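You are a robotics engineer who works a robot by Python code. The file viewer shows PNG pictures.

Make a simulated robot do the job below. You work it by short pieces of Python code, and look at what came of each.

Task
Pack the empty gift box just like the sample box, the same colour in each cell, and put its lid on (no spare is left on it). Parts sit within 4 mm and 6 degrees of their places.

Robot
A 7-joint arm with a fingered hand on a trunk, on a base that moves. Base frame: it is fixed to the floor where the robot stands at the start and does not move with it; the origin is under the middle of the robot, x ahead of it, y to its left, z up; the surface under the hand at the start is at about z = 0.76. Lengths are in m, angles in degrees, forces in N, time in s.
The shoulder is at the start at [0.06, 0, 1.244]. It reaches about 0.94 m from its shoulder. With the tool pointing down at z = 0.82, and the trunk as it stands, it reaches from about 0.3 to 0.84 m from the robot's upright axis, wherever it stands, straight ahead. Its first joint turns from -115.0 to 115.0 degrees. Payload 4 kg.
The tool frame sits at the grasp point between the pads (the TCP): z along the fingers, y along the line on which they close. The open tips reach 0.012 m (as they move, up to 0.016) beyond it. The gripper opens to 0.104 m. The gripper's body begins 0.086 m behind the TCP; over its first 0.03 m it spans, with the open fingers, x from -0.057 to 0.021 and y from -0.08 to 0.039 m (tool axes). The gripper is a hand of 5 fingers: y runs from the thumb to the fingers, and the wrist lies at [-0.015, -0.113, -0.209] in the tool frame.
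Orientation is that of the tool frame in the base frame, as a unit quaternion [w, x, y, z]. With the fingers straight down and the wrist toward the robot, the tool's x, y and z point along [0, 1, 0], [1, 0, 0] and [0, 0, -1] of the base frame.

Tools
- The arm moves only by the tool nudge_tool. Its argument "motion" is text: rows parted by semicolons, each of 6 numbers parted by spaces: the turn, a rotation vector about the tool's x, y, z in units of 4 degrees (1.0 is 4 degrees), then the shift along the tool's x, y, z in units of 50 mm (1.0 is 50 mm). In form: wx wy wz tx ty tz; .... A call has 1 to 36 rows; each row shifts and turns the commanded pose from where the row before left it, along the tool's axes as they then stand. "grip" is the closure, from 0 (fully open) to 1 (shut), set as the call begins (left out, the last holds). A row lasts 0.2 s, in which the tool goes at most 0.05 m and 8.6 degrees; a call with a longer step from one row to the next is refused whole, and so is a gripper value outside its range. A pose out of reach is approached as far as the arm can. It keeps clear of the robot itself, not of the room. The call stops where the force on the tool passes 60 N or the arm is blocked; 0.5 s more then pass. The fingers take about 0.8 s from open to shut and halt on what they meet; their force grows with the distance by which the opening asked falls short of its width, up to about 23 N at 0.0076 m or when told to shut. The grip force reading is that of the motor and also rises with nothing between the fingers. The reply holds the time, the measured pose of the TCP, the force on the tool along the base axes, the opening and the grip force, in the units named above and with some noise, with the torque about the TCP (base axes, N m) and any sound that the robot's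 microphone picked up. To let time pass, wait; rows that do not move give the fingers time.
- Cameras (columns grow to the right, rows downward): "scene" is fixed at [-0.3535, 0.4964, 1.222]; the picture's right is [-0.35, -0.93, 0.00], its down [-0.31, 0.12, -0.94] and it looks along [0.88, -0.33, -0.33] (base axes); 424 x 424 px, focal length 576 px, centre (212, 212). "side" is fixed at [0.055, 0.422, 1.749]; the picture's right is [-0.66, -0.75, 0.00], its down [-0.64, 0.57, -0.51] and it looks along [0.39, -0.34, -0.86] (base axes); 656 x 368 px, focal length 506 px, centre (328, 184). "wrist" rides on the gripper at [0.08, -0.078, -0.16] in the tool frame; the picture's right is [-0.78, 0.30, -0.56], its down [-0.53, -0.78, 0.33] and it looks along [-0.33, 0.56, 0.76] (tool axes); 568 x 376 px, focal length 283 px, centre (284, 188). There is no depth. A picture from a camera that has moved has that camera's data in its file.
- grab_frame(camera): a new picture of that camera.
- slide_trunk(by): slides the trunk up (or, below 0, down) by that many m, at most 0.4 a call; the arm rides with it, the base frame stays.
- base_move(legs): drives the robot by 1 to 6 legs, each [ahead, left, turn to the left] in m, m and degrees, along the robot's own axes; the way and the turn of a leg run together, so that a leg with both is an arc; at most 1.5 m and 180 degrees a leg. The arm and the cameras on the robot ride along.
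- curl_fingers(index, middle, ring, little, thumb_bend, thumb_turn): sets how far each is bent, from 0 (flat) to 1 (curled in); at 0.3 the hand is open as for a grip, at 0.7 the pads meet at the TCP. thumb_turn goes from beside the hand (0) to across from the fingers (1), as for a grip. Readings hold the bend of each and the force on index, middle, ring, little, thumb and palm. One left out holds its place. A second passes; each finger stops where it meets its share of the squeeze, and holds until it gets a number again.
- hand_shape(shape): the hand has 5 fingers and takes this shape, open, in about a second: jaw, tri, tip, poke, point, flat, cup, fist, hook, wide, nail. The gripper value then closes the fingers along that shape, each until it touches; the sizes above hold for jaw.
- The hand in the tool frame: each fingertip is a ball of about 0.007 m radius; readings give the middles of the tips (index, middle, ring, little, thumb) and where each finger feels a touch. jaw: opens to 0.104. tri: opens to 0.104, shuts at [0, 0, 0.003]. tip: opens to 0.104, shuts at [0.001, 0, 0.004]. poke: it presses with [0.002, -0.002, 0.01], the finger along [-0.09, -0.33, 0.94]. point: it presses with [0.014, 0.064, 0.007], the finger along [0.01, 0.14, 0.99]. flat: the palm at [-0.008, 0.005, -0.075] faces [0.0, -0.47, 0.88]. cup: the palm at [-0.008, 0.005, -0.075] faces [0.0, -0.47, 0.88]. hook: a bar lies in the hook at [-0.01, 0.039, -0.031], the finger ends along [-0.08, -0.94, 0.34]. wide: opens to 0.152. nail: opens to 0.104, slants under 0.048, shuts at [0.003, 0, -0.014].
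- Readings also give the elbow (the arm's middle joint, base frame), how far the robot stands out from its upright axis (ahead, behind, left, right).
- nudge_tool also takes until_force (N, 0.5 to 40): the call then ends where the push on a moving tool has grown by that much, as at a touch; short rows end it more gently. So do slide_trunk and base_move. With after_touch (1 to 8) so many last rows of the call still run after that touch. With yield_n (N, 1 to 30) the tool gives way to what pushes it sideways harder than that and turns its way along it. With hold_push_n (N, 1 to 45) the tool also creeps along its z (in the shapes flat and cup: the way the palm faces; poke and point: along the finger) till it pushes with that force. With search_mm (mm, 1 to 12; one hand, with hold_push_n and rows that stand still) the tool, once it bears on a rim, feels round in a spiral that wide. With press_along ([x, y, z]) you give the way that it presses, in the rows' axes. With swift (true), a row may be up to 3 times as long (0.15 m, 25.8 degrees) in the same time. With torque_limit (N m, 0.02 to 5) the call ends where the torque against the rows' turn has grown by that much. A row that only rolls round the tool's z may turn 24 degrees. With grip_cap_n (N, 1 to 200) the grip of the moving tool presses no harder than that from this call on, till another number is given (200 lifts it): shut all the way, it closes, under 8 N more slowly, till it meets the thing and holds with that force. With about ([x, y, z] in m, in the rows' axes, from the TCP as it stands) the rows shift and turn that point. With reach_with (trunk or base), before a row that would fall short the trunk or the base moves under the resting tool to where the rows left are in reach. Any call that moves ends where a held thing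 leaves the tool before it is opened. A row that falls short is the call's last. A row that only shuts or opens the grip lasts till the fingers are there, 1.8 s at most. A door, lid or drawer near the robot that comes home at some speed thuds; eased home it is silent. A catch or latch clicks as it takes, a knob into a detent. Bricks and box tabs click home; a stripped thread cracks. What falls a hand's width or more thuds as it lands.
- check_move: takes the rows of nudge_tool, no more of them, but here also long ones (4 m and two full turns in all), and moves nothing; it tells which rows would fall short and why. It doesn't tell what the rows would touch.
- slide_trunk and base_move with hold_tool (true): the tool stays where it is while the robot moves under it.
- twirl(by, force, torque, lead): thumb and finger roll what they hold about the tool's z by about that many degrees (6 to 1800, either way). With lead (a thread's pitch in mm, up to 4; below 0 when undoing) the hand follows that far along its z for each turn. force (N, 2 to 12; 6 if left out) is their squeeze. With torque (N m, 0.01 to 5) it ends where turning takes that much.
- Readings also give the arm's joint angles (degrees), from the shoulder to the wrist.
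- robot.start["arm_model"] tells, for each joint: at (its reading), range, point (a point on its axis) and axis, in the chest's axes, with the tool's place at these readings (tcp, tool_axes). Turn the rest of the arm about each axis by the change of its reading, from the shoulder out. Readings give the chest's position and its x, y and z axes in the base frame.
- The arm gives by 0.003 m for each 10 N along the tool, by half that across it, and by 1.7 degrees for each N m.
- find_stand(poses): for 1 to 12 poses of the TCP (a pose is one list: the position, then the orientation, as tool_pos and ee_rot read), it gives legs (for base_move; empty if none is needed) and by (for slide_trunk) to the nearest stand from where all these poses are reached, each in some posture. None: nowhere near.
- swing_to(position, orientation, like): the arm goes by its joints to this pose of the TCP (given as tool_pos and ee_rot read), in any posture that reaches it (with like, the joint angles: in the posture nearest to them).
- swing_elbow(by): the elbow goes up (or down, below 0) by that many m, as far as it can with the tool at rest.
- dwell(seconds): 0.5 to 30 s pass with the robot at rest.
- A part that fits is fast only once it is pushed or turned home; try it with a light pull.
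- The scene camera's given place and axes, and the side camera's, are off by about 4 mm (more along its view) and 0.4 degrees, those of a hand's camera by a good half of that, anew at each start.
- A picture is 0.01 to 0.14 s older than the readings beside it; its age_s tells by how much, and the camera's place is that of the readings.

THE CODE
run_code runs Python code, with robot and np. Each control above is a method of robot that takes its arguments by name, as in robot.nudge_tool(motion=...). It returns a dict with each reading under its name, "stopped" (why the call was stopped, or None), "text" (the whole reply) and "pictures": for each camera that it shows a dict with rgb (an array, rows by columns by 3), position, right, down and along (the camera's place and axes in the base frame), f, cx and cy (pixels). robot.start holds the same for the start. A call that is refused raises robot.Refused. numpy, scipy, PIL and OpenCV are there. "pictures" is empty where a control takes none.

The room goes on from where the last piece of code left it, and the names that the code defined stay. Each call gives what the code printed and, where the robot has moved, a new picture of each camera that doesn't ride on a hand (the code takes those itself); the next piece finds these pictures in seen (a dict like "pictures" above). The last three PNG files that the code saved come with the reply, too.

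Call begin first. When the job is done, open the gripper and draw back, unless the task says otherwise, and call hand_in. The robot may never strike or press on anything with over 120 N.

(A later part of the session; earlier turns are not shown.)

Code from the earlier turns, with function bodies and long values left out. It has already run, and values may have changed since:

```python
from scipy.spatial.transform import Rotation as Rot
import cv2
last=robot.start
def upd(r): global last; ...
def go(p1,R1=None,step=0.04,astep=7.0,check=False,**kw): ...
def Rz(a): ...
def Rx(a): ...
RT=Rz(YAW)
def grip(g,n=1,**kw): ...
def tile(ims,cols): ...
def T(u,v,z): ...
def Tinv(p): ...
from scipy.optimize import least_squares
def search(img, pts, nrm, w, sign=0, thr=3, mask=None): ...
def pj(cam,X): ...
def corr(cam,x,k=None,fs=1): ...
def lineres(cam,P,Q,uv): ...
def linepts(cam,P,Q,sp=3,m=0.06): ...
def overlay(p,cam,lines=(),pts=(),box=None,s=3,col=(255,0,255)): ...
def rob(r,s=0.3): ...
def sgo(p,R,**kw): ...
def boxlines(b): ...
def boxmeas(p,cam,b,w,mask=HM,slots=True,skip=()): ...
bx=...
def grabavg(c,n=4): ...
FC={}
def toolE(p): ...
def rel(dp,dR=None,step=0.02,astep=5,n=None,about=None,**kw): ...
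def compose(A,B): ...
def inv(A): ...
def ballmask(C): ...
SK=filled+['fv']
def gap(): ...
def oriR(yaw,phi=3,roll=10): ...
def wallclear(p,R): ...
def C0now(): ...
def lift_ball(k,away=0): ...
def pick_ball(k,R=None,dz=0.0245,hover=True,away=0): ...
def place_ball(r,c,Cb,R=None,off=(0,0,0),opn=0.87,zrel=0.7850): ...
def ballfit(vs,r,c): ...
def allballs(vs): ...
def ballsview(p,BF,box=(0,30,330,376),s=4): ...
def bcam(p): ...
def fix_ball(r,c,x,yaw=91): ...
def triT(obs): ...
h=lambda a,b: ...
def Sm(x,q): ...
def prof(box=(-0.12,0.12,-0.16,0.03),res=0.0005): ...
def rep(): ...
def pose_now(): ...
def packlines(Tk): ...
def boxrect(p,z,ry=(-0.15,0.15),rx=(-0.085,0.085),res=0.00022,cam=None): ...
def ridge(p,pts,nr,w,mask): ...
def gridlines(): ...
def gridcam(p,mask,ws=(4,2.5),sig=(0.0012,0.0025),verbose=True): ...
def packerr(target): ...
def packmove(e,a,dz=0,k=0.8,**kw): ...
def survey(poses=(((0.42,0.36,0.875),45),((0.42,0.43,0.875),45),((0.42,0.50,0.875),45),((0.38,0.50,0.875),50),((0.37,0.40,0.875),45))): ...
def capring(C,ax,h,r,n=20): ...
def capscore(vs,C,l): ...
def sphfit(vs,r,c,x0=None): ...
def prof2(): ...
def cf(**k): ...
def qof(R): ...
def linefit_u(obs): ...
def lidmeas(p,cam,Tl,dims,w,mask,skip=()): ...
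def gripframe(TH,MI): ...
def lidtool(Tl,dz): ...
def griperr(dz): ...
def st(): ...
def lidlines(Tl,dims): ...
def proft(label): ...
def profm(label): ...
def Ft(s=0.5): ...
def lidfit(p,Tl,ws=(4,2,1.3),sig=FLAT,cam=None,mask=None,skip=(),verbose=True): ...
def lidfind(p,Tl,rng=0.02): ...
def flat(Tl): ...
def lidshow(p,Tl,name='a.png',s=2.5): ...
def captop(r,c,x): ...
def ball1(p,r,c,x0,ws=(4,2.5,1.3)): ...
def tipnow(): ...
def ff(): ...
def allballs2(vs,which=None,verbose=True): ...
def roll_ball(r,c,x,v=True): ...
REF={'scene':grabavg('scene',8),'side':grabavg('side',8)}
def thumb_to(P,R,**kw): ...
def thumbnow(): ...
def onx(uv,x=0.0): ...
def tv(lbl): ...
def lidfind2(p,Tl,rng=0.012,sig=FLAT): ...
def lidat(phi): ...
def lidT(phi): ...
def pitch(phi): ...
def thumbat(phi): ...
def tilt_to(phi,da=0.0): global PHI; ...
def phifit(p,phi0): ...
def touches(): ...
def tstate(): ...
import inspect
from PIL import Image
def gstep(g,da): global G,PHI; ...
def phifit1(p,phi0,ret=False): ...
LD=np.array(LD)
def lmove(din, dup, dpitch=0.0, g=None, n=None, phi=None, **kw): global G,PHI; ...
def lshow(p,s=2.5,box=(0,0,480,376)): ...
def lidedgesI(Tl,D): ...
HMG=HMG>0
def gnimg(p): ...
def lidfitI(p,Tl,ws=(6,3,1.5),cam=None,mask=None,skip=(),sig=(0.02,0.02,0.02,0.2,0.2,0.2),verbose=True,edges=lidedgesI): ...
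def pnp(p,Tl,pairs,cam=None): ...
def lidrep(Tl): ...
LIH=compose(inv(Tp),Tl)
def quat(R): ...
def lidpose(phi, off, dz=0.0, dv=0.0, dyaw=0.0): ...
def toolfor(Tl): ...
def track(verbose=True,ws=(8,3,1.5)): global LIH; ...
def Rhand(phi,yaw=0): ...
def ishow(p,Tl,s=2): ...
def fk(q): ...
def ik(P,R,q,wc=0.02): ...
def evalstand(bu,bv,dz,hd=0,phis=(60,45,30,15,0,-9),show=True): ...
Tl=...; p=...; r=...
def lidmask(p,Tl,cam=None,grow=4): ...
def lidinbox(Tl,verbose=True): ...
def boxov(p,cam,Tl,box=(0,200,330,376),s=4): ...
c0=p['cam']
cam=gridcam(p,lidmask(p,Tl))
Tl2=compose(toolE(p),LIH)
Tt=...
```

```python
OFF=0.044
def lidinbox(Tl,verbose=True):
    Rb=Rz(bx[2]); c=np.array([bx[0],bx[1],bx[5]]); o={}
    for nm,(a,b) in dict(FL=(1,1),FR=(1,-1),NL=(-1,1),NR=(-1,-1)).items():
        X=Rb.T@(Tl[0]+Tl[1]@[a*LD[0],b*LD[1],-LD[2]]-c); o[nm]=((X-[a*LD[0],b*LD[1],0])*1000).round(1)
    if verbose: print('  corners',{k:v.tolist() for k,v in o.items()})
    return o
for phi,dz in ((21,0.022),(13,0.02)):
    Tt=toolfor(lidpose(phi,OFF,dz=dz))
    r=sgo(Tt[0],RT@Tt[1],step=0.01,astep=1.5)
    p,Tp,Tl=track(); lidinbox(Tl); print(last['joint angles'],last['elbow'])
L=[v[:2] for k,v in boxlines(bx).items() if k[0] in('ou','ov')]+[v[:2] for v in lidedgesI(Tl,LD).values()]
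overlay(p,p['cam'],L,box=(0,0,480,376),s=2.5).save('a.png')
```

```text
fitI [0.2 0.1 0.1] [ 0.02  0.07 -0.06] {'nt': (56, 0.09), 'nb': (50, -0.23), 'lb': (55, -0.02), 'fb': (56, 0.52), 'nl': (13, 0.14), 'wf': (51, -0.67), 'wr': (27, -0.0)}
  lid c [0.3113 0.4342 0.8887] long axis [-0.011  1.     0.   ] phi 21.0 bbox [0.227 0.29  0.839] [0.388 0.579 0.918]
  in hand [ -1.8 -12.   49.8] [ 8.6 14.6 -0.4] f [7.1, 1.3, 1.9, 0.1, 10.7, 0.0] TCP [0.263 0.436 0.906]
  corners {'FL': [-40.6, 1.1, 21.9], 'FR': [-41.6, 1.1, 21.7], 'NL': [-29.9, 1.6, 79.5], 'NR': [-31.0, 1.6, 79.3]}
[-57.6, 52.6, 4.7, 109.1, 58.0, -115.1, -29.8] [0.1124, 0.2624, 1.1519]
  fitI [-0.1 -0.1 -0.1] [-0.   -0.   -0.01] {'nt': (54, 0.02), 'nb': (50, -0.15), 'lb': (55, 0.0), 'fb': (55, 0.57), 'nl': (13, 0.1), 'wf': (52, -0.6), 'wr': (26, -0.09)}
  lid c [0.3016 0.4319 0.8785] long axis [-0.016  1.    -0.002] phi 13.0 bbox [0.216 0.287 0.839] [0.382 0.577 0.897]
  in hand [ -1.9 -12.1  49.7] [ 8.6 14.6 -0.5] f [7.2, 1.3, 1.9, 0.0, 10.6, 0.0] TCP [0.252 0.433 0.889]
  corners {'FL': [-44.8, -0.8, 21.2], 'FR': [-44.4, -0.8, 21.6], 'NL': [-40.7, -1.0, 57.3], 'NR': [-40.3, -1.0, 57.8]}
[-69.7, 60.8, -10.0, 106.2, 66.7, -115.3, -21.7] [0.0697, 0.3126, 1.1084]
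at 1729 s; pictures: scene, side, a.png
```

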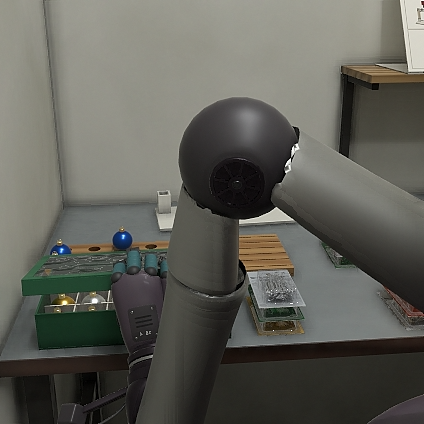

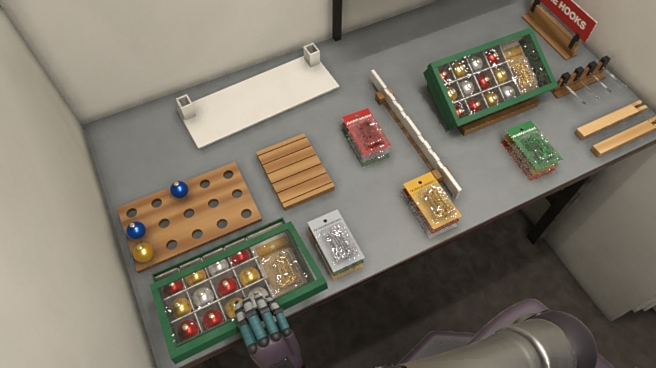

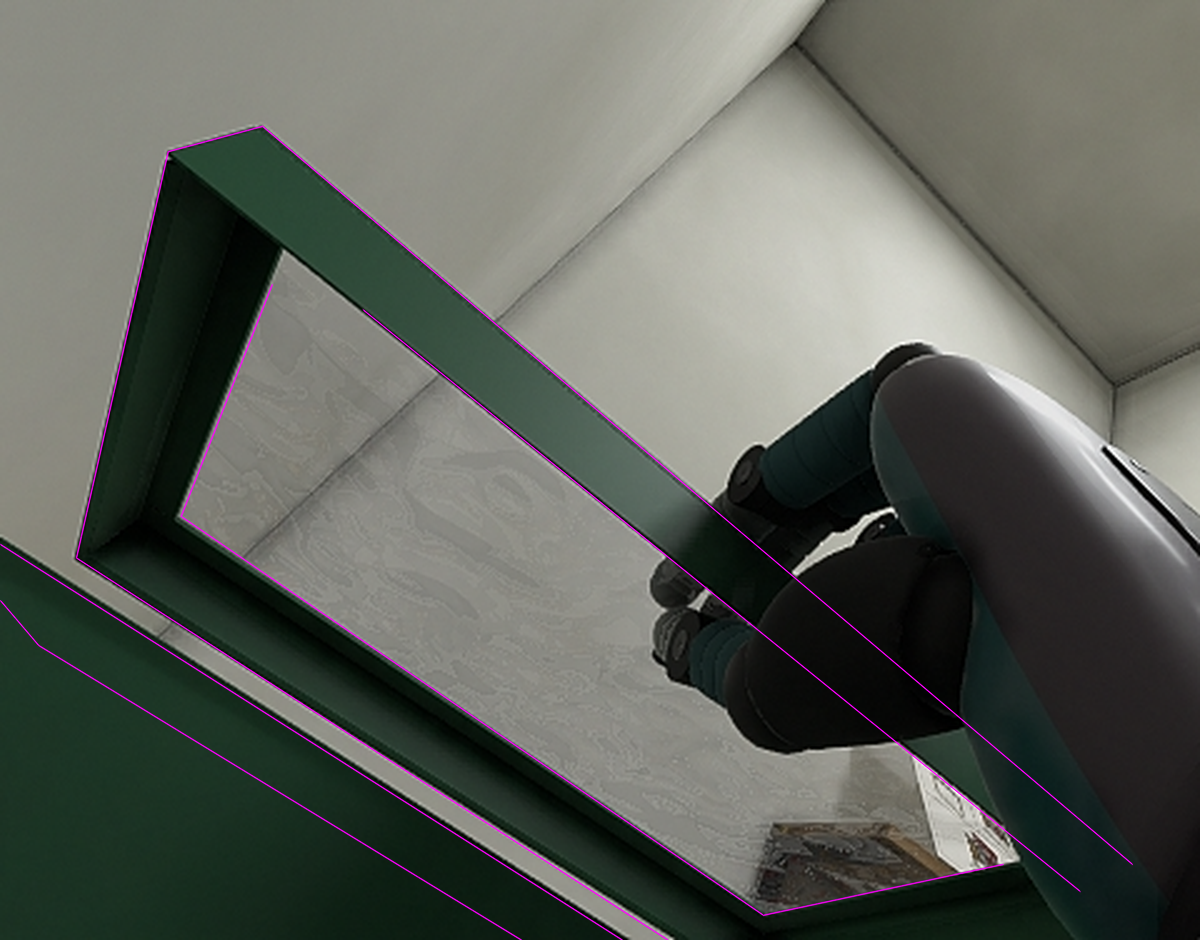

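```python
rel((0,0,0.01))
r=upd(robot.swing_elbow(by=-0.05)); print(r['stopped'],last['joint angles'],Tinv(last['elbow']).round(3))
p,Tp,Tl=track(); lidinbox(Tl)
```

```text
None [-94.0, 69.4, -38.8, 107.1, 85.7, -91.8, -16.3] [-0.154  0.325  1.063]
  fitI [ 0.  -0.2 -0.2] [ 0.18  0.01 -0.27] {'nt': (54, 0.03), 'nb': (51, -0.11), 'lb': (55, 0.05), 'fb': (56, 0.63), 'nl': (13, 0.13), 'wf': (53, -0.65), 'wr': (29, -0.1)}
  lid c [0.3012 0.4304 0.8882] long axis [-0.01   1.     0.001] phi 12.9 bbox [0.216 0.286 0.849] [0.381 0.575 0.906]
  in hand [ -2.1 -12.4  49.6] [ 8.8 14.7 -0.7] f [7.0, 1.8, 1.7, 0.0, 11.0, 0.0] TCP [0.251 0.432 0.899]
  corners {'FL': [-44.4, -2.6, 31.4], 'FR': [-45.6, -2.6, 31.1], 'NL': [-40.4, -2.0, 67.3], 'NR': [-41.5, -2.0, 67.1]}
at 1731 s; pictures: scene, side
```

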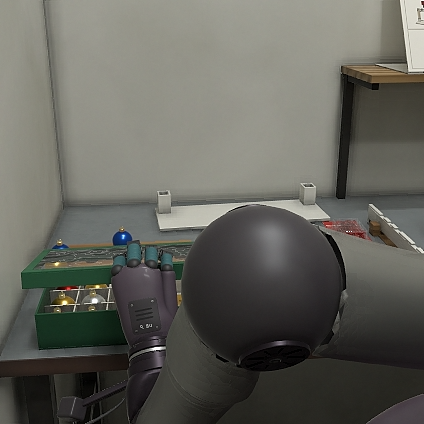

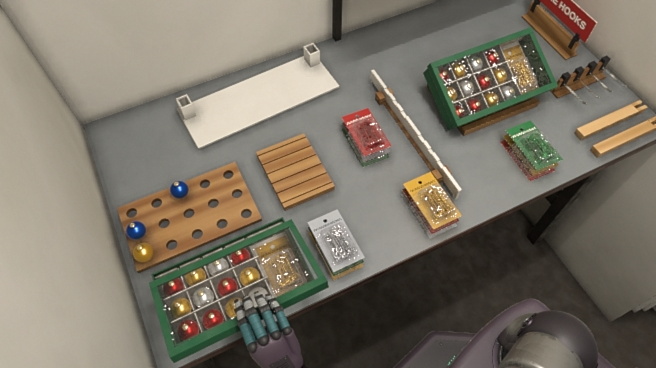

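```python
def boxwire(b=None):
    b=bx if b is None else b; Rb=Rz(b[2]); W=lambda x,y,z:np.array([b[0],b[1],0])+Rb@np.array([x*b[3],y*b[4],z]); L=[]
    cs=[(1,1),(1,-1),(-1,-1),(-1,1)]
    for i in range(4):
        a,c=cs[i],cs[(i+1)%4]; L+=[(W(*a,b[5]),W(*c,b[5])),(W(*a,0.76),W(*a,b[5]))]
    L+=[(W(-1,1,0.76),W(-1,-1,0.76)),(W(-1,1,0.76),W(1,1,0.76))]
    return L
def lidwire(Tl):
    L=lidlines(Tl,LD); o=[v[:2] for k,v in L.items() if k not in(('bu',1),('bv',-1))]
    W=lambda x,y,z:Tl[0]+Tl[1]@np.array([x*LD[0],y*LD[1],z]); o+=[(W(a,b,0),W(a,b,-LD[2])) for a,b in((-1,1),(-1,-1),(1,1))]
    return o
def ov2(p,cam,A,B,box,s):
    im=overlay(p,cam,A,box=box,s=s); q=np.array(im); o=np.array(box[:2])
    for P,Q in B:
        a=(pj(cam,np.array([P,Q]))-o)*s-0.5; cv2.polylines(q,[(a*16).astype(np.int32)],False,(0,255,255),1,cv2.LINE_AA,4)
    return Image.fromarray(q)
S1=grabavg('side'); S2=grabavg('scene')
ov2(S1,FC['side'],lidwire(Tl),boxwire(),(135,205,345,368),6).save('a.png')
ov2(S2,FC['scene'],lidwire(Tl),boxwire(),(10,230,190,360),7).save('b.png')
tile([ov2(REF['side'],FC['side'],[],boxwire(),(135,205,345,368),4),ov2(REF['scene'],FC['scene'],[],boxwire(),(25,245,245,360),4)],1).save('c.png')
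```

```text
at 1731 s; pictures: a.png, b.png, c.png
```

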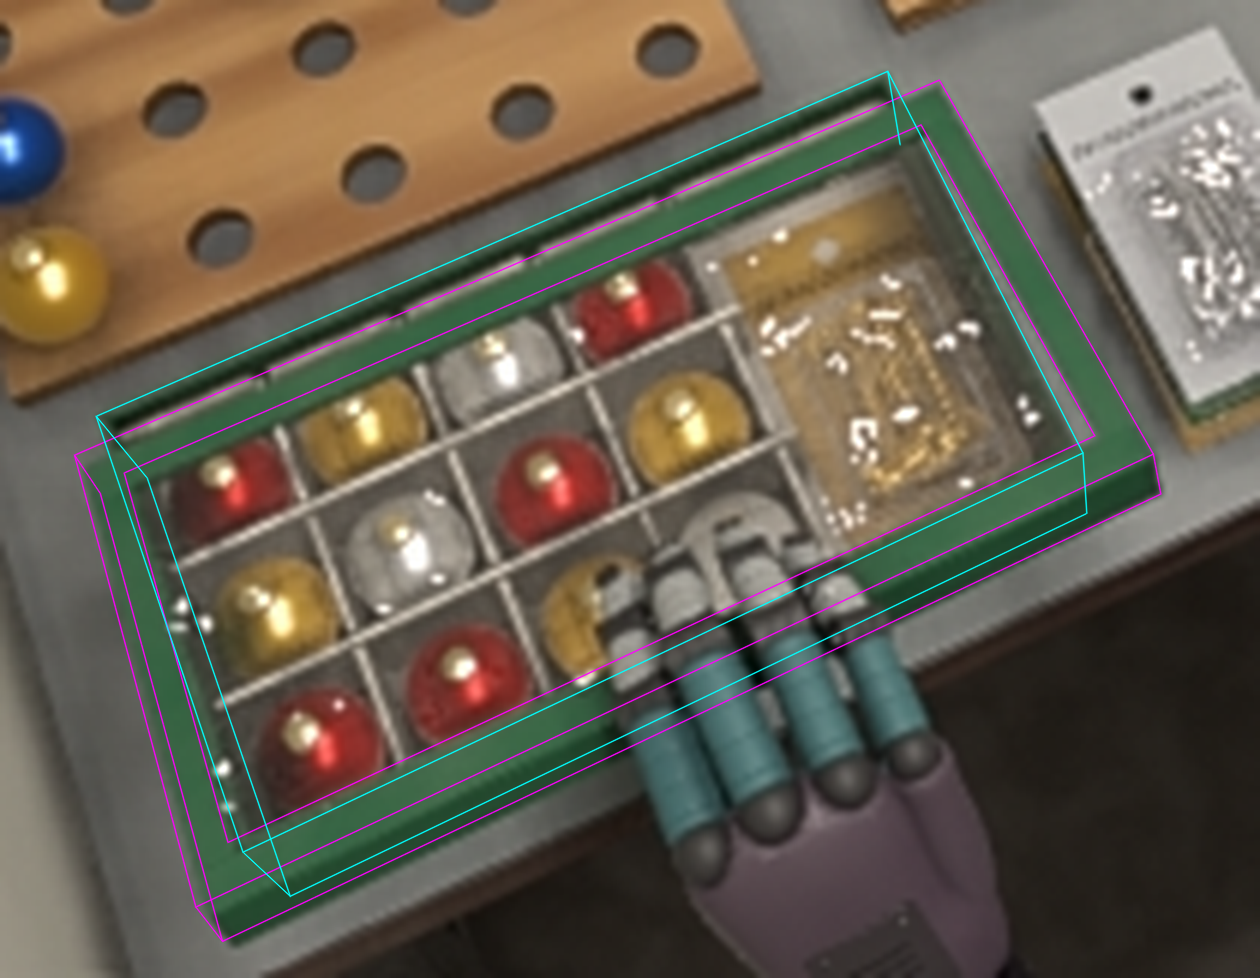

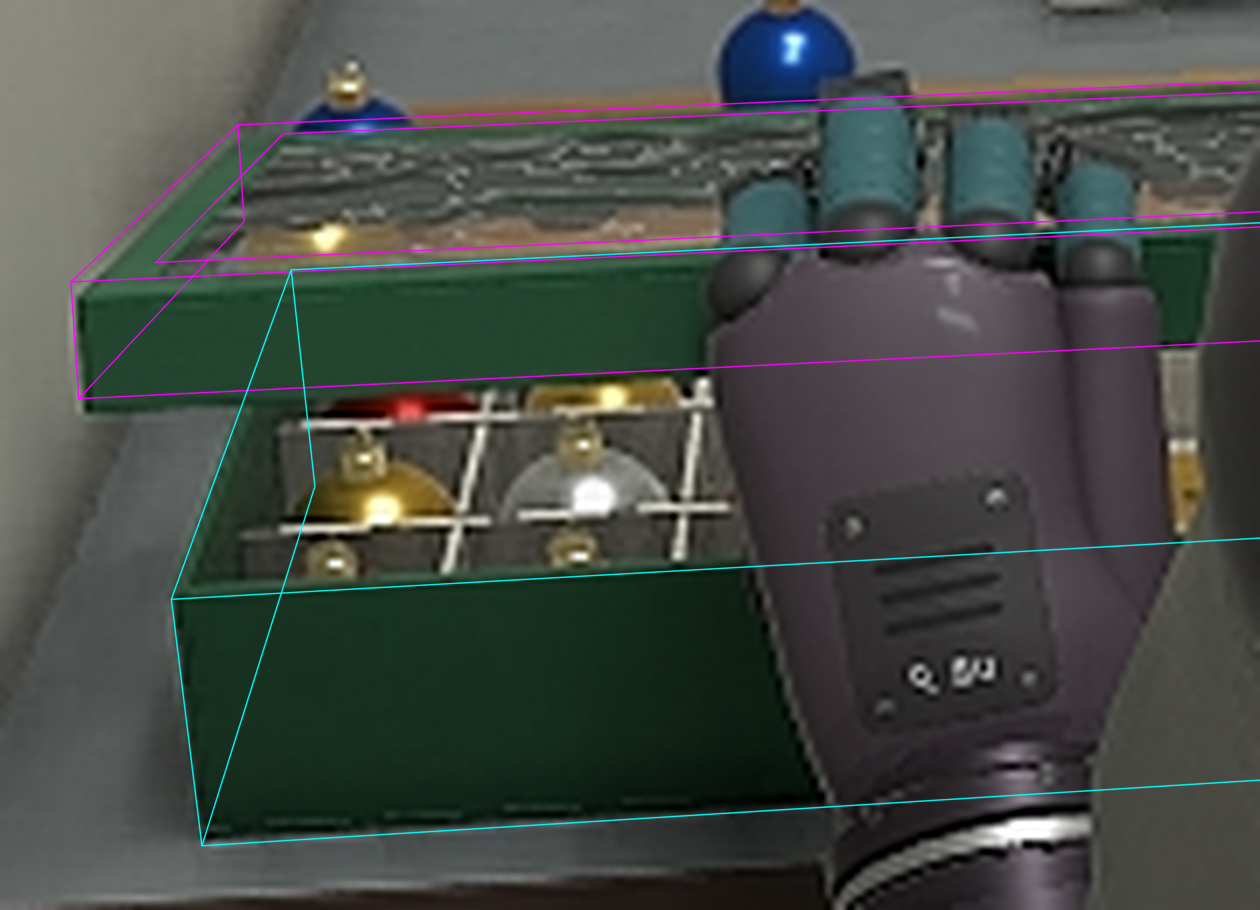

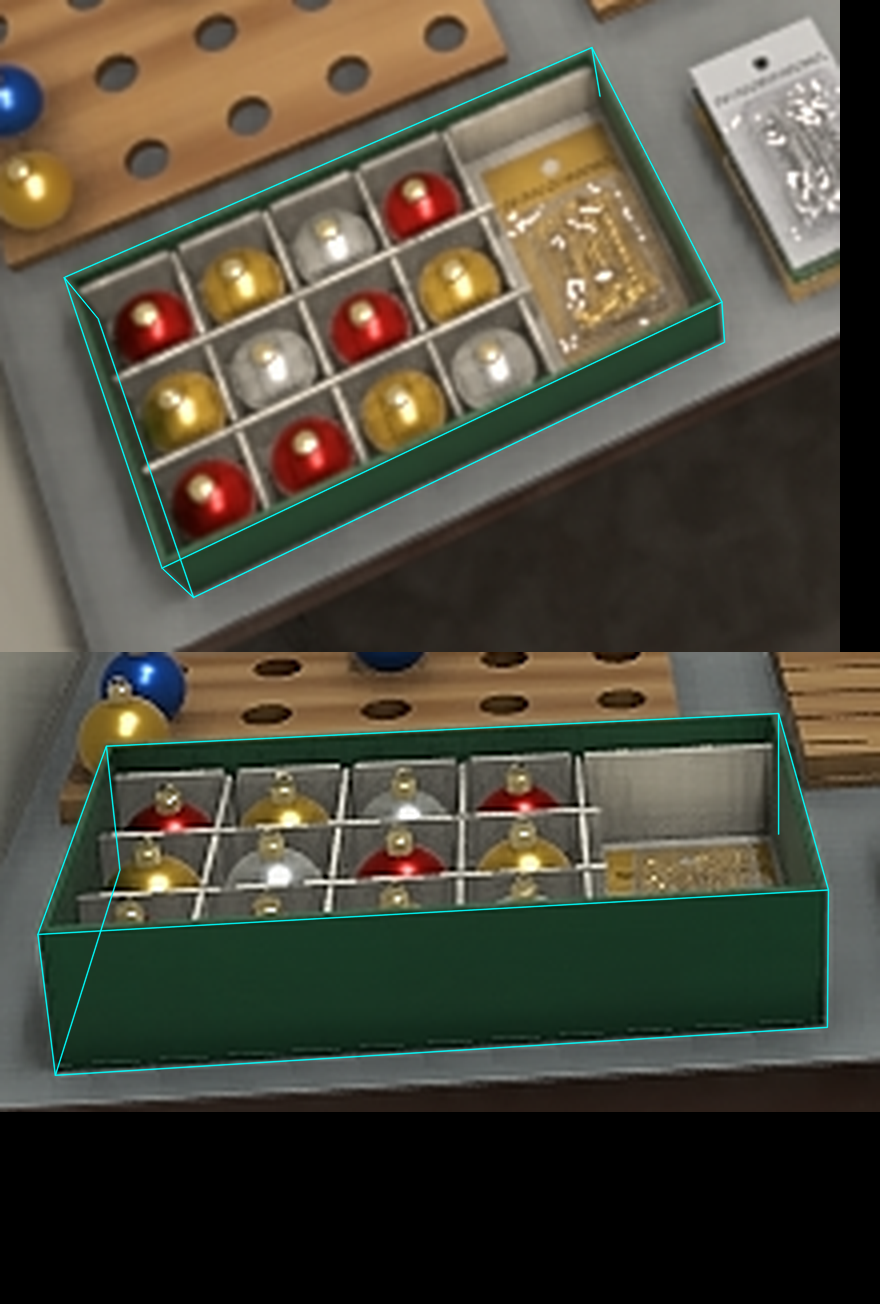

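```python
def emeas(p,cam,E,w,mask=None,thr=10,sp=1.5):
    im=gnimg(p); M=[]
    for k,(P,Q,d) in E.items():
        pts,nr=linepts(cam,P,Q,sp)
        if len(pts)==0: continue
        m=(P+Q)/2; sg=np.sign((pj(cam,m+d*1e-3)-pj(cam,m))@nr[len(nr)//2])
        o,ok=search(im,pts,nr,w,sg,thr,mask)
        if ok.sum()>3:
            s0=np.sign(np.mean(lineres(cam,P,Q,pts+nr*sg))); M.append((k,o[ok],s0))
    return M
def boxedges(b,c):
    Rb=Rz(b[2]); W=lambda x,y,z:np.array([b[0],b[1],0])+Rb@np.array([x*b[3],y*b[4],z]); zt=b[5]; U,V,Z=Rb.T
    E={'f':(W(1,1,zt),W(1,-1,zt),U),'l':(W(1,1,zt),W(-1,1,zt),V),'r':(W(1,-1,zt),W(-1,-1,zt),-V),
       'nl':(W(-1,1,zt),W(-1,1,0.762),V),'nr':(W(-1,-1,zt),W(-1,-1,0.762),-V),'nb':(W(-1,1,0.76),W(-1,-1,0.76),-U)}
    return E
FC2={}; EB={}
for c in ('side','scene'):
    x=np.zeros(7); E=boxedges(bx,c)
    for w in (2.5,1.5):
        M=emeas(REF[c],corr(FC[c],x[:6]),E,w)
        f=lambda x:np.concatenate([rob(s0*lineres(corr(FC[c],x[:6]),*E[k][:2],uv)-x[6])*(0.3 if k=='nb' else 1)/1.5 for k,uv,s0 in M]+[x[:3]/0.0015,x[3:6]/0.002,[x[6]/0.5]])
        x=least_squares(f,x,x_scale='jac').x
    FC2[c]=corr(FC[c],x[:6]); EB[c]=x[6]
    print(c,(x[:3]*1000).round(2),np.degrees(x[3:6]).round(3),'bias %.2f'%x[6],{k:(len(uv),round(float(np.median(s0*lineres(FC2[c],*E[k][:2],uv))-x[6]),2)) for k,uv,s0 in M})
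def lidedgesF(Tl,c):
    hx,hy,H,fw,fv=LD[:5]; W=lambda x,y,z:Tl[0]+Tl[1]@np.array([x,y,z]); U,V,Z=Tl[1].T
    E={'f':(W(hx,hy,0),W(hx,-hy,0),U),'l':(W(hx,hy,0),W(-hx,hy,0),V),'r':(W(hx,-hy,0),W(-hx,-hy,0),-V),
       'nl':(W(-hx,hy,0),W(-hx,hy,-H),V),'nr':(W(-hx,-hy,0),W(-hx,-hy,-H),-V),'nb':(W(-hx,hy,-H),W(-hx,-hy,-H),-Z if c=='scene' else -U)}
    if c=='side':
        E.update({'wf':(W(hx-fw,hy-fv,0),W(hx-fw,-hy+fv,0),-U),'wn':(W(-hx+fw,hy-fv,0),W(-hx+fw,-hy+fv,0),U)})
    return E
def lidfitF(PS,Tl,ws=(3,2,1.3),sig=(0.004,0.004,0.004,0.02,0.02,0.01),skip={},masks={},verbose=True):
    x=np.zeros(6); pose=lambda x:(Tl[0]+Tl[1]@x[:3],Tl[1]@Rot.from_rotvec(x[3:]).as_matrix())
    for w in ws:
        M={c:emeas(p,FC2[c],{k:v for k,v in lidedgesF(pose(x),c).items() if k not in skip.get(c,())},w,masks.get(c)) for c,p in PS.items()}
        def f(x):
            o=[]
            for c in PS:
                E=lidedgesF(pose(x),c); o+=[rob(s0*lineres(FC2[c],*E[k][:2],uv)-EB[c])/1.5 for k,uv,s0 in M[c]]
            return np.concatenate(o+[x/np.array(sig)])
        x=least_squares(f,x,x_scale='jac').x
    if verbose:
        print('  fitF',(x[:3]*1000).round(1),np.degrees(x[3:]).round(2))
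        for c in PS:
            E=lidedgesF(pose(x),c); print('    ',c,{k:(len(uv),round(float(np.median(s0*lineres(FC2[c],*E[k][:2],uv))-EB[c]),2)) for k,uv,s0 in M[c]})
    for c in PS: PS[c]['M']=M[c]
    return pose(x)
ms=np.zeros((424,424),bool); ms[:,108:]=True
md=np.zeros((368,656),bool); md[285:,232:292]=True
TlF=lidfitF({'side':S1,'scene':S2},Tl,masks={'scene':ms,'side':md}); lidinbox(Tl); lidinbox(TlF)
ov2(S1,FC2['side'],lidwire(TlF),boxwire(),(135,205,345,368),6).save('a.png')
ov2(S2,FC2['scene'],lidwire(TlF),boxwire(),(10,230,190,360),7).save('b.png')
```

```text
side [ 0.09 -0.05  0.33] [ 0.018  0.009 -0.02 ] bias 0.18 {'f': (95, -0.05), 'l': (51, 0.17), 'r': (47, 0.14), 'nl': (6, -1.3), 'nr': (6, -1.11), 'nb': (67, -1.43)}
scene [0.14 0.3  0.06] [ 0.007  0.009 -0.034] bias -0.33 {'f': (112, -0.08), 'l': (32, 0.34), 'r': (28, 0.67), 'nl': (22, -0.25), 'nr': (22, -0.31), 'nb': (128, -0.3)}
  fitF [ 1.3 -0.8 -5.1] [-0.3   1.69  0.27]
     side {'f': (104, 0.09), 'l': (50, -0.48), 'r': (46, -0.2), 'nl': (4, -0.91), 'nr': (4, -0.9), 'nb': (64, -0.05), 'wf': (76, 0.31), 'wn': (31, -0.13)}
     scene {'l': (14, 1.19), 'nl': (11, 0.29), 'nb': (54, 0.04)}
  corners {'FL': [-44.4, -2.6, 31.4], 'FR': [-45.6, -2.6, 31.1], 'NL': [-40.4, -2.0, 67.3], 'NR': [-41.5, -2.0, 67.1]}
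  corners {'FL': [-46.4, -3.1, 23.3], 'FR': [-45.8, -3.1, 24.3], 'NL': [-41.2, -3.2, 63.9], 'NR': [-40.7, -3.2, 64.8]}
at 1731 s; pictures: a.png, b.png
```

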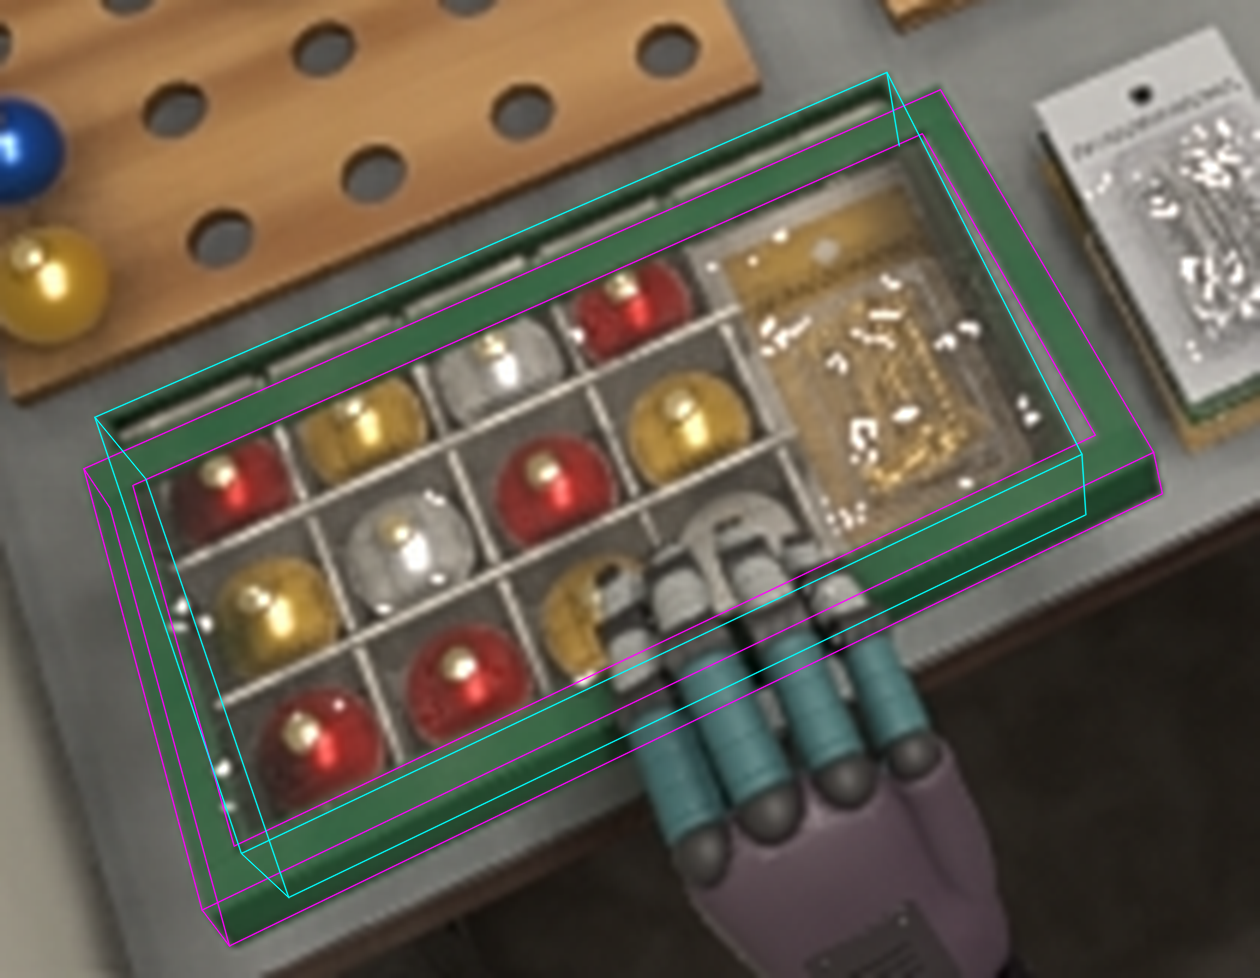

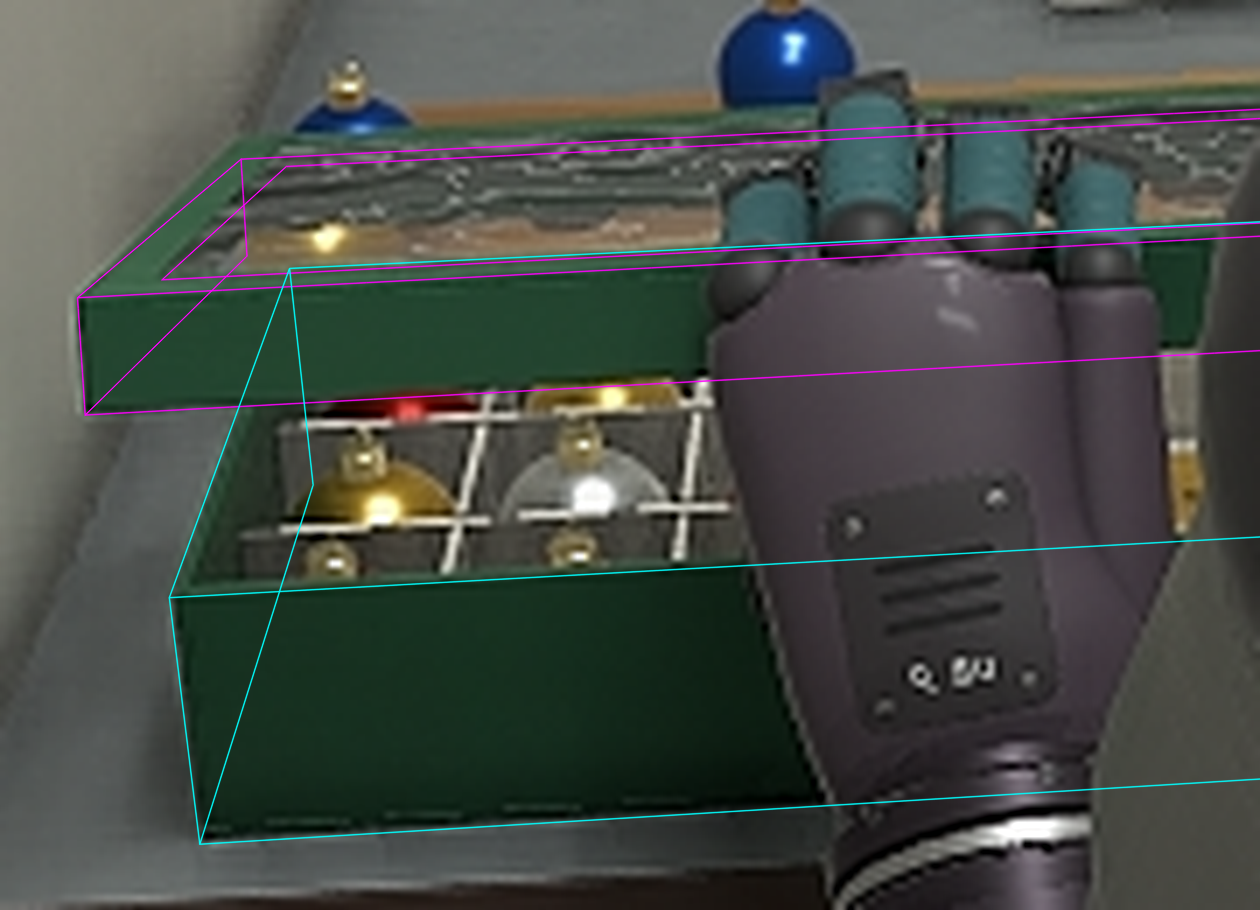

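```python
def lidnow(show=True,sig=(0.003,0.003,0.003,0.004,0.003,0.005),ws=(3,2,1.3),wsI=(8,3,1.5),skipI=()):
    global LIH,S1,S2
    p,Tp=pose_now(); Tl=lidfitI(p,compose(Tp,LIH),ws=wsI,verbose=False,skip=skipI); LIH=compose(inv(Tp),Tl)
    S1=grabavg('side'); S2=grabavg('scene')
    TlF=lidfitF({'side':S1,'scene':S2},(Tl[0]+BIAS,Tl[1]),ws=ws,sig=sig,masks={'scene':ms,'side':md})
    print('  in hand',(LIH[0]*1000).round(1),Rot.from_matrix(np.array([[0,0,1],[1,0,0],[0,1,0]])@LIH[1]).as_rotvec(degrees=True).round(1),'f',last['finger forces'],'q6',last['joint angles'][5])
    lidinbox((Tl[0]+BIAS,Tl[1])); lidinbox(TlF)
    if show:
        tile([ov2(S1,FC2['side'],lidwire(TlF),[],(135,205,345,368),4),ov2(S2,FC2['scene'],lidwire(TlF),[],(10,230,150,360),5)],2).save('a.png')
        overlay(p,p['cam'],[v[:2] for v in lidedgesI(Tl,LD).values()],box=(0,0,480,376),s=2).save('b.png')
    return p,Tp,Tl,TlF
BIAS=np.array([-0.0005,-0.0008,-0.0027])
def lidto(Tl,Tg,**kw):
    # move the hand rigidly so that the lid goes from Tl to Tg (table frame)
    dR=Tg[1]@Tl[1].T; return rel(Tg[0]-Tl[0],dR,about=Tl[0],**kw)
r=lidto((Tl[0]+BIAS,Tl[1]),lidpose(13,OFF,dz=0.006),step=0.005,astep=1)
p,Tp,Tl,TlF=lidnow()
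```

```text
fitF [-0.3  0.4  1.7] [ 0.26  0.01 -0.16]
     side {'f': (102, -0.12), 'l': (50, -0.64), 'r': (47, -0.67), 'nb': (54, -0.58), 'wf': (53, 0.54), 'wn': (28, 0.15)}
     scene {'f': (34, 0.98), 'l': (22, 0.27), 'nl': (11, -0.1), 'nb': (53, 0.1)}
  in hand [ -3.4 -13.3  48.5] [ 8.1 15.  -0.4] f [7.0, 1.8, 1.7, 0.0, 11.0, 0.1] q6 -92.7
  corners {'FL': [-45.5, -0.8, 3.4], 'FR': [-44.8, -0.8, 6.2], 'NL': [-41.3, -0.8, 40.2], 'NR': [-40.5, -0.8, 43.0]}
  corners {'FL': [-44.9, -0.4, 5.6], 'FR': [-45.2, -0.4, 7.4], 'NL': [-40.6, -0.0, 42.4], 'NR': [-40.9, -0.0, 44.3]}
at 1733 s; pictures: scene, side, a.png, b.png
```

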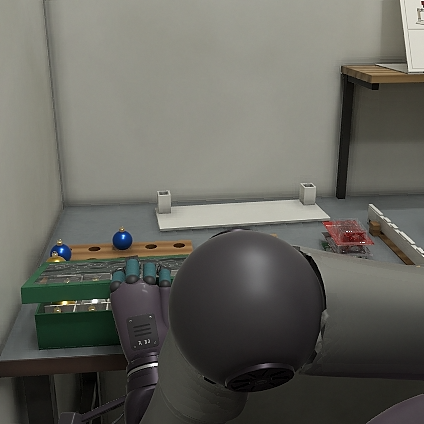

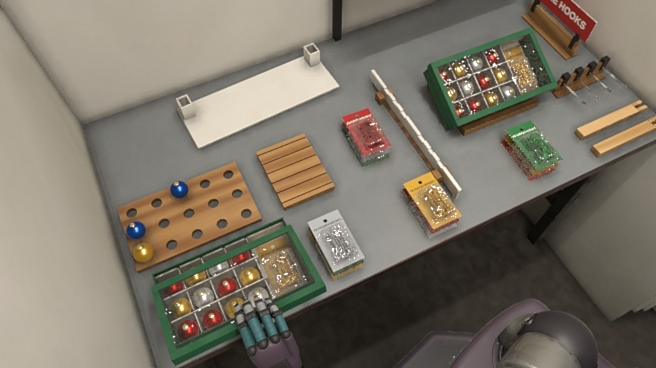

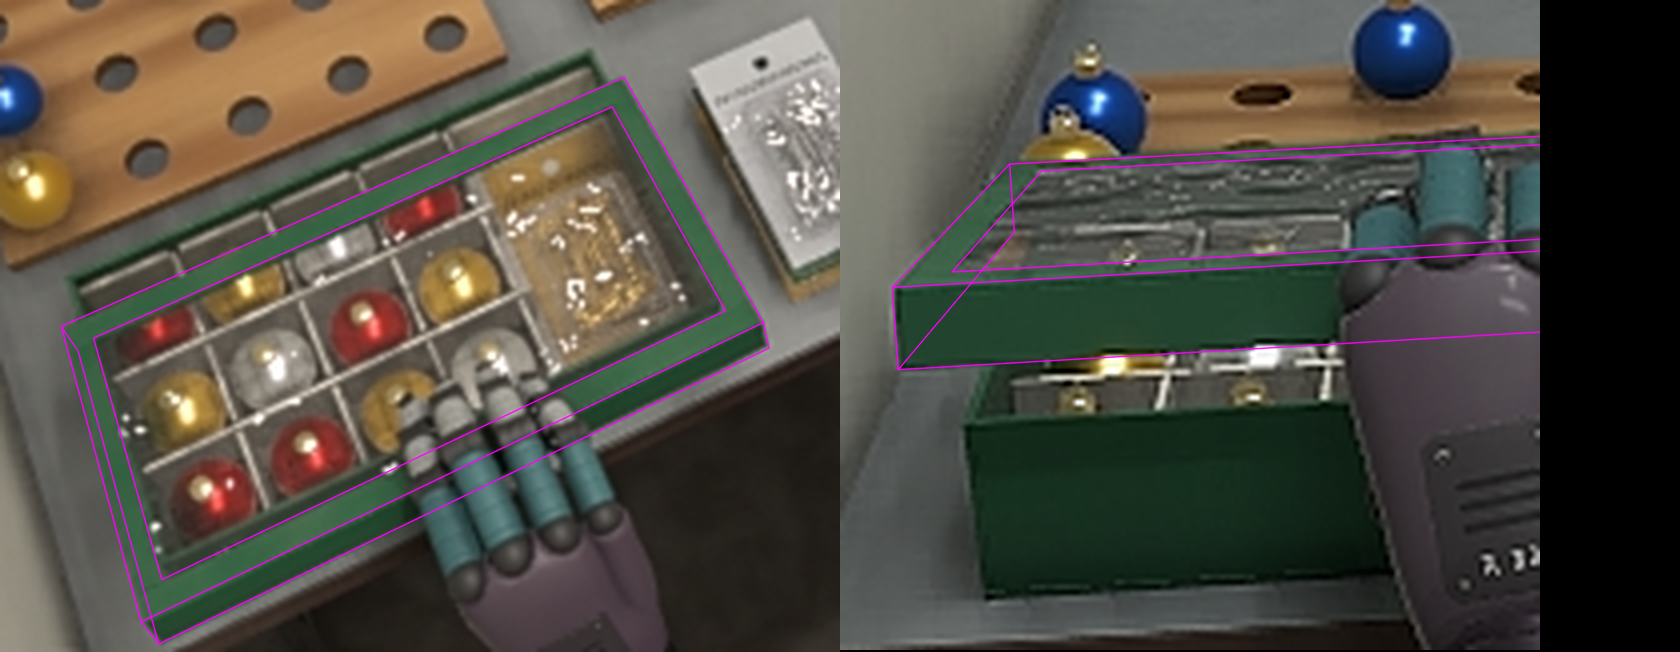

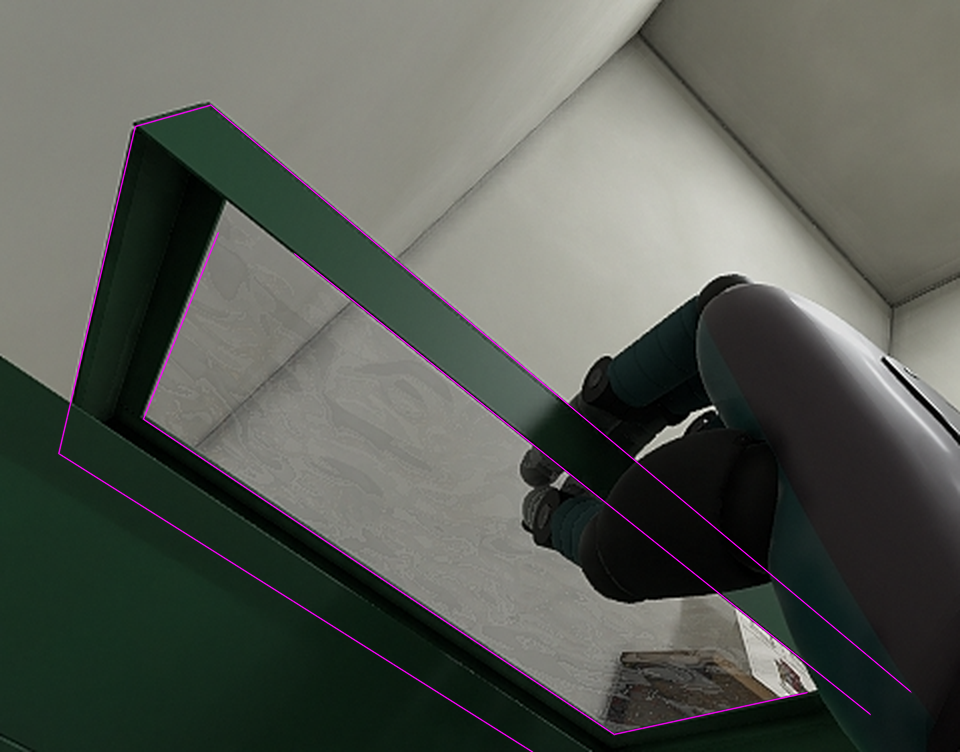

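```python
LIH_keep=LIH
r=rel((0,0.0002,-0.0045),Rx(0.3),about=TlF[0],step=0.0015)
p,Tp,Tl,TlF=lidnow(show=False,skipI=('fb',))
r=rel((0,0,-0.002),step=0.001)
p,Tp,Tl,TlF=lidnow(skipI=('fb',))
```

```text
fitF [0.3 0.2 1.5] [ 0.28  0.08 -0.17]
     side {'f': (102, -0.23), 'l': (50, -0.67), 'r': (46, -0.67), 'nb': (57, -0.76), 'wf': (60, 0.55), 'wn': (40, 0.35)}
     scene {'f': (32, 1.08), 'l': (22, 0.36), 'nl': (10, -0.14), 'nb': (54, 0.07)}
  in hand [ -3.4 -13.3  48.4] [ 8.  14.9 -0.2] f [7.2, 1.6, 1.9, 0.0, 10.8, 0.1] q6 -93.1
  corners {'FL': [-46.3, 0.8, 0.6], 'FR': [-44.7, 0.8, 1.8], 'NL': [-42.1, 0.1, 37.1], 'NR': [-40.5, 0.1, 38.3]}
  corners {'FL': [-45.1, 0.8, 2.4], 'FR': [-44.7, 0.8, 2.4], 'NL': [-40.9, 0.6, 39.2], 'NR': [-40.4, 0.6, 39.2]}
  fitF [-0.2  0.9  1.7] [ 0.22  0.11 -0.07]
     side {'f': (102, -0.22), 'l': (50, -0.67), 'r': (46, -0.62), 'nb': (58, -0.55), 'wf': (54, 0.46), 'wn': (41, 0.23)}
     scene {'f': (30, 0.99), 'l': (22, 0.51), 'nl': (10, -0.08), 'nb': (54, -0.0)}
  in hand [ -3.2 -13.1  48.6] [ 8.1 14.8 -0.4] f [7.2, 1.6, 1.8, 0.0, 10.9, 0.1] q6 -93.1
  corners {'FL': [-45.1, -0.1, -1.4], 'FR': [-44.3, -0.1, -1.2], 'NL': [-40.9, -0.4, 35.1], 'NR': [-40.1, -0.4, 35.4]}
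  corners {'FL': [-44.6, 0.8, 0.7], 'FR': [-44.5, 0.8, -0.1], 'NL': [-40.4, 0.6, 37.5], 'NR': [-40.2, 0.6, 36.7]}
at 1736 s; pictures: scene, side, a.png, b.png
```

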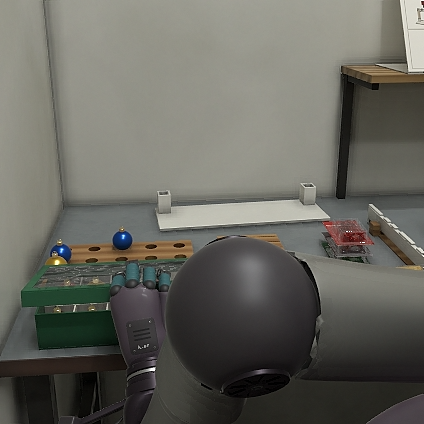

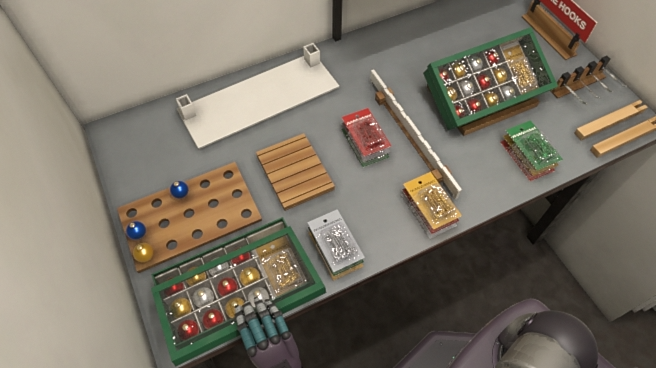

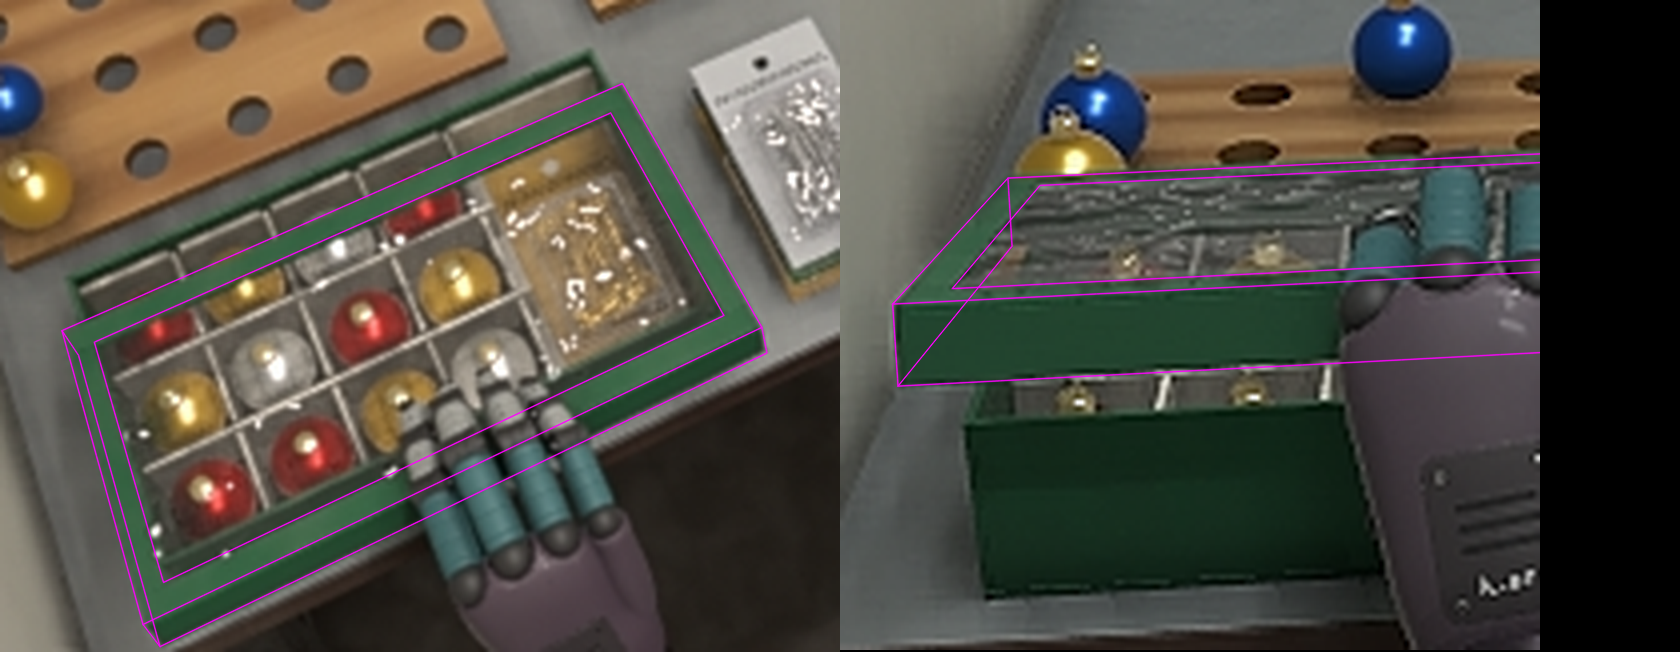

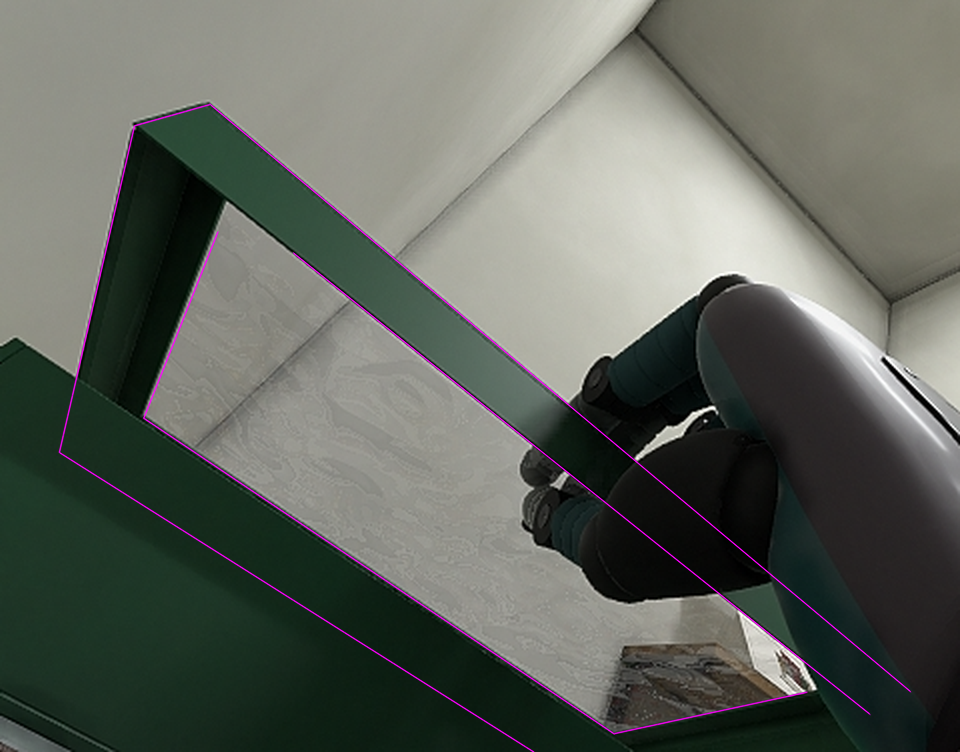

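```python
r=rel((0,-0.0004,-0.0005),step=0.001)
grip(0.9,2)
print(last['fingertips'],last['bend'])
p,Tp,Tl,TlF=lidnow(skipI=('fb',),wsI=(14,6,3,1.5))
```

```text
[[0.0066, 0.0108, 0.0048], [-0.0106, 0.0103, 0.0026], [-0.0283, 0.0087, 0.0014], [-0.0422, 0.0108, -0.0126], [-0.0005, -0.014, 0.0028]] [0.66, 0.68, 0.69, 0.69, 0.66, 1.0]
  fitF [ 0.3 -0.   1. ] [ 0.15  0.07 -0.01]
     side {'f': (101, -0.26), 'l': (51, -0.5), 'r': (47, -0.57), 'nb': (49, -0.59), 'wf': (58, 0.27), 'wn': (33, 0.36)}
     scene {'f': (35, 0.68), 'l': (24, 0.21), 'nl': (10, -0.15), 'nb': (52, 0.02)}
  in hand [ -3.4 -15.6  49.7] [ 8.5 13.4 -0.9] f [0.0, 0.0, 0.0, 0.1, 0.2, 0.0] q6 -93.2
  corners {'FL': [-42.6, -1.4, -1.4], 'FR': [-43.6, -1.4, -2.7], 'NL': [-39.3, -1.0, 31.0], 'NR': [-40.3, -1.0, 29.7]}
  corners {'FL': [-42.0, -1.4, -0.3], 'FR': [-43.2, -1.3, -2.3], 'NL': [-38.7, -0.9, 32.4], 'NR': [-39.9, -0.9, 30.3]}
at 1738 s; pictures: scene, side, a.png, b.png
```

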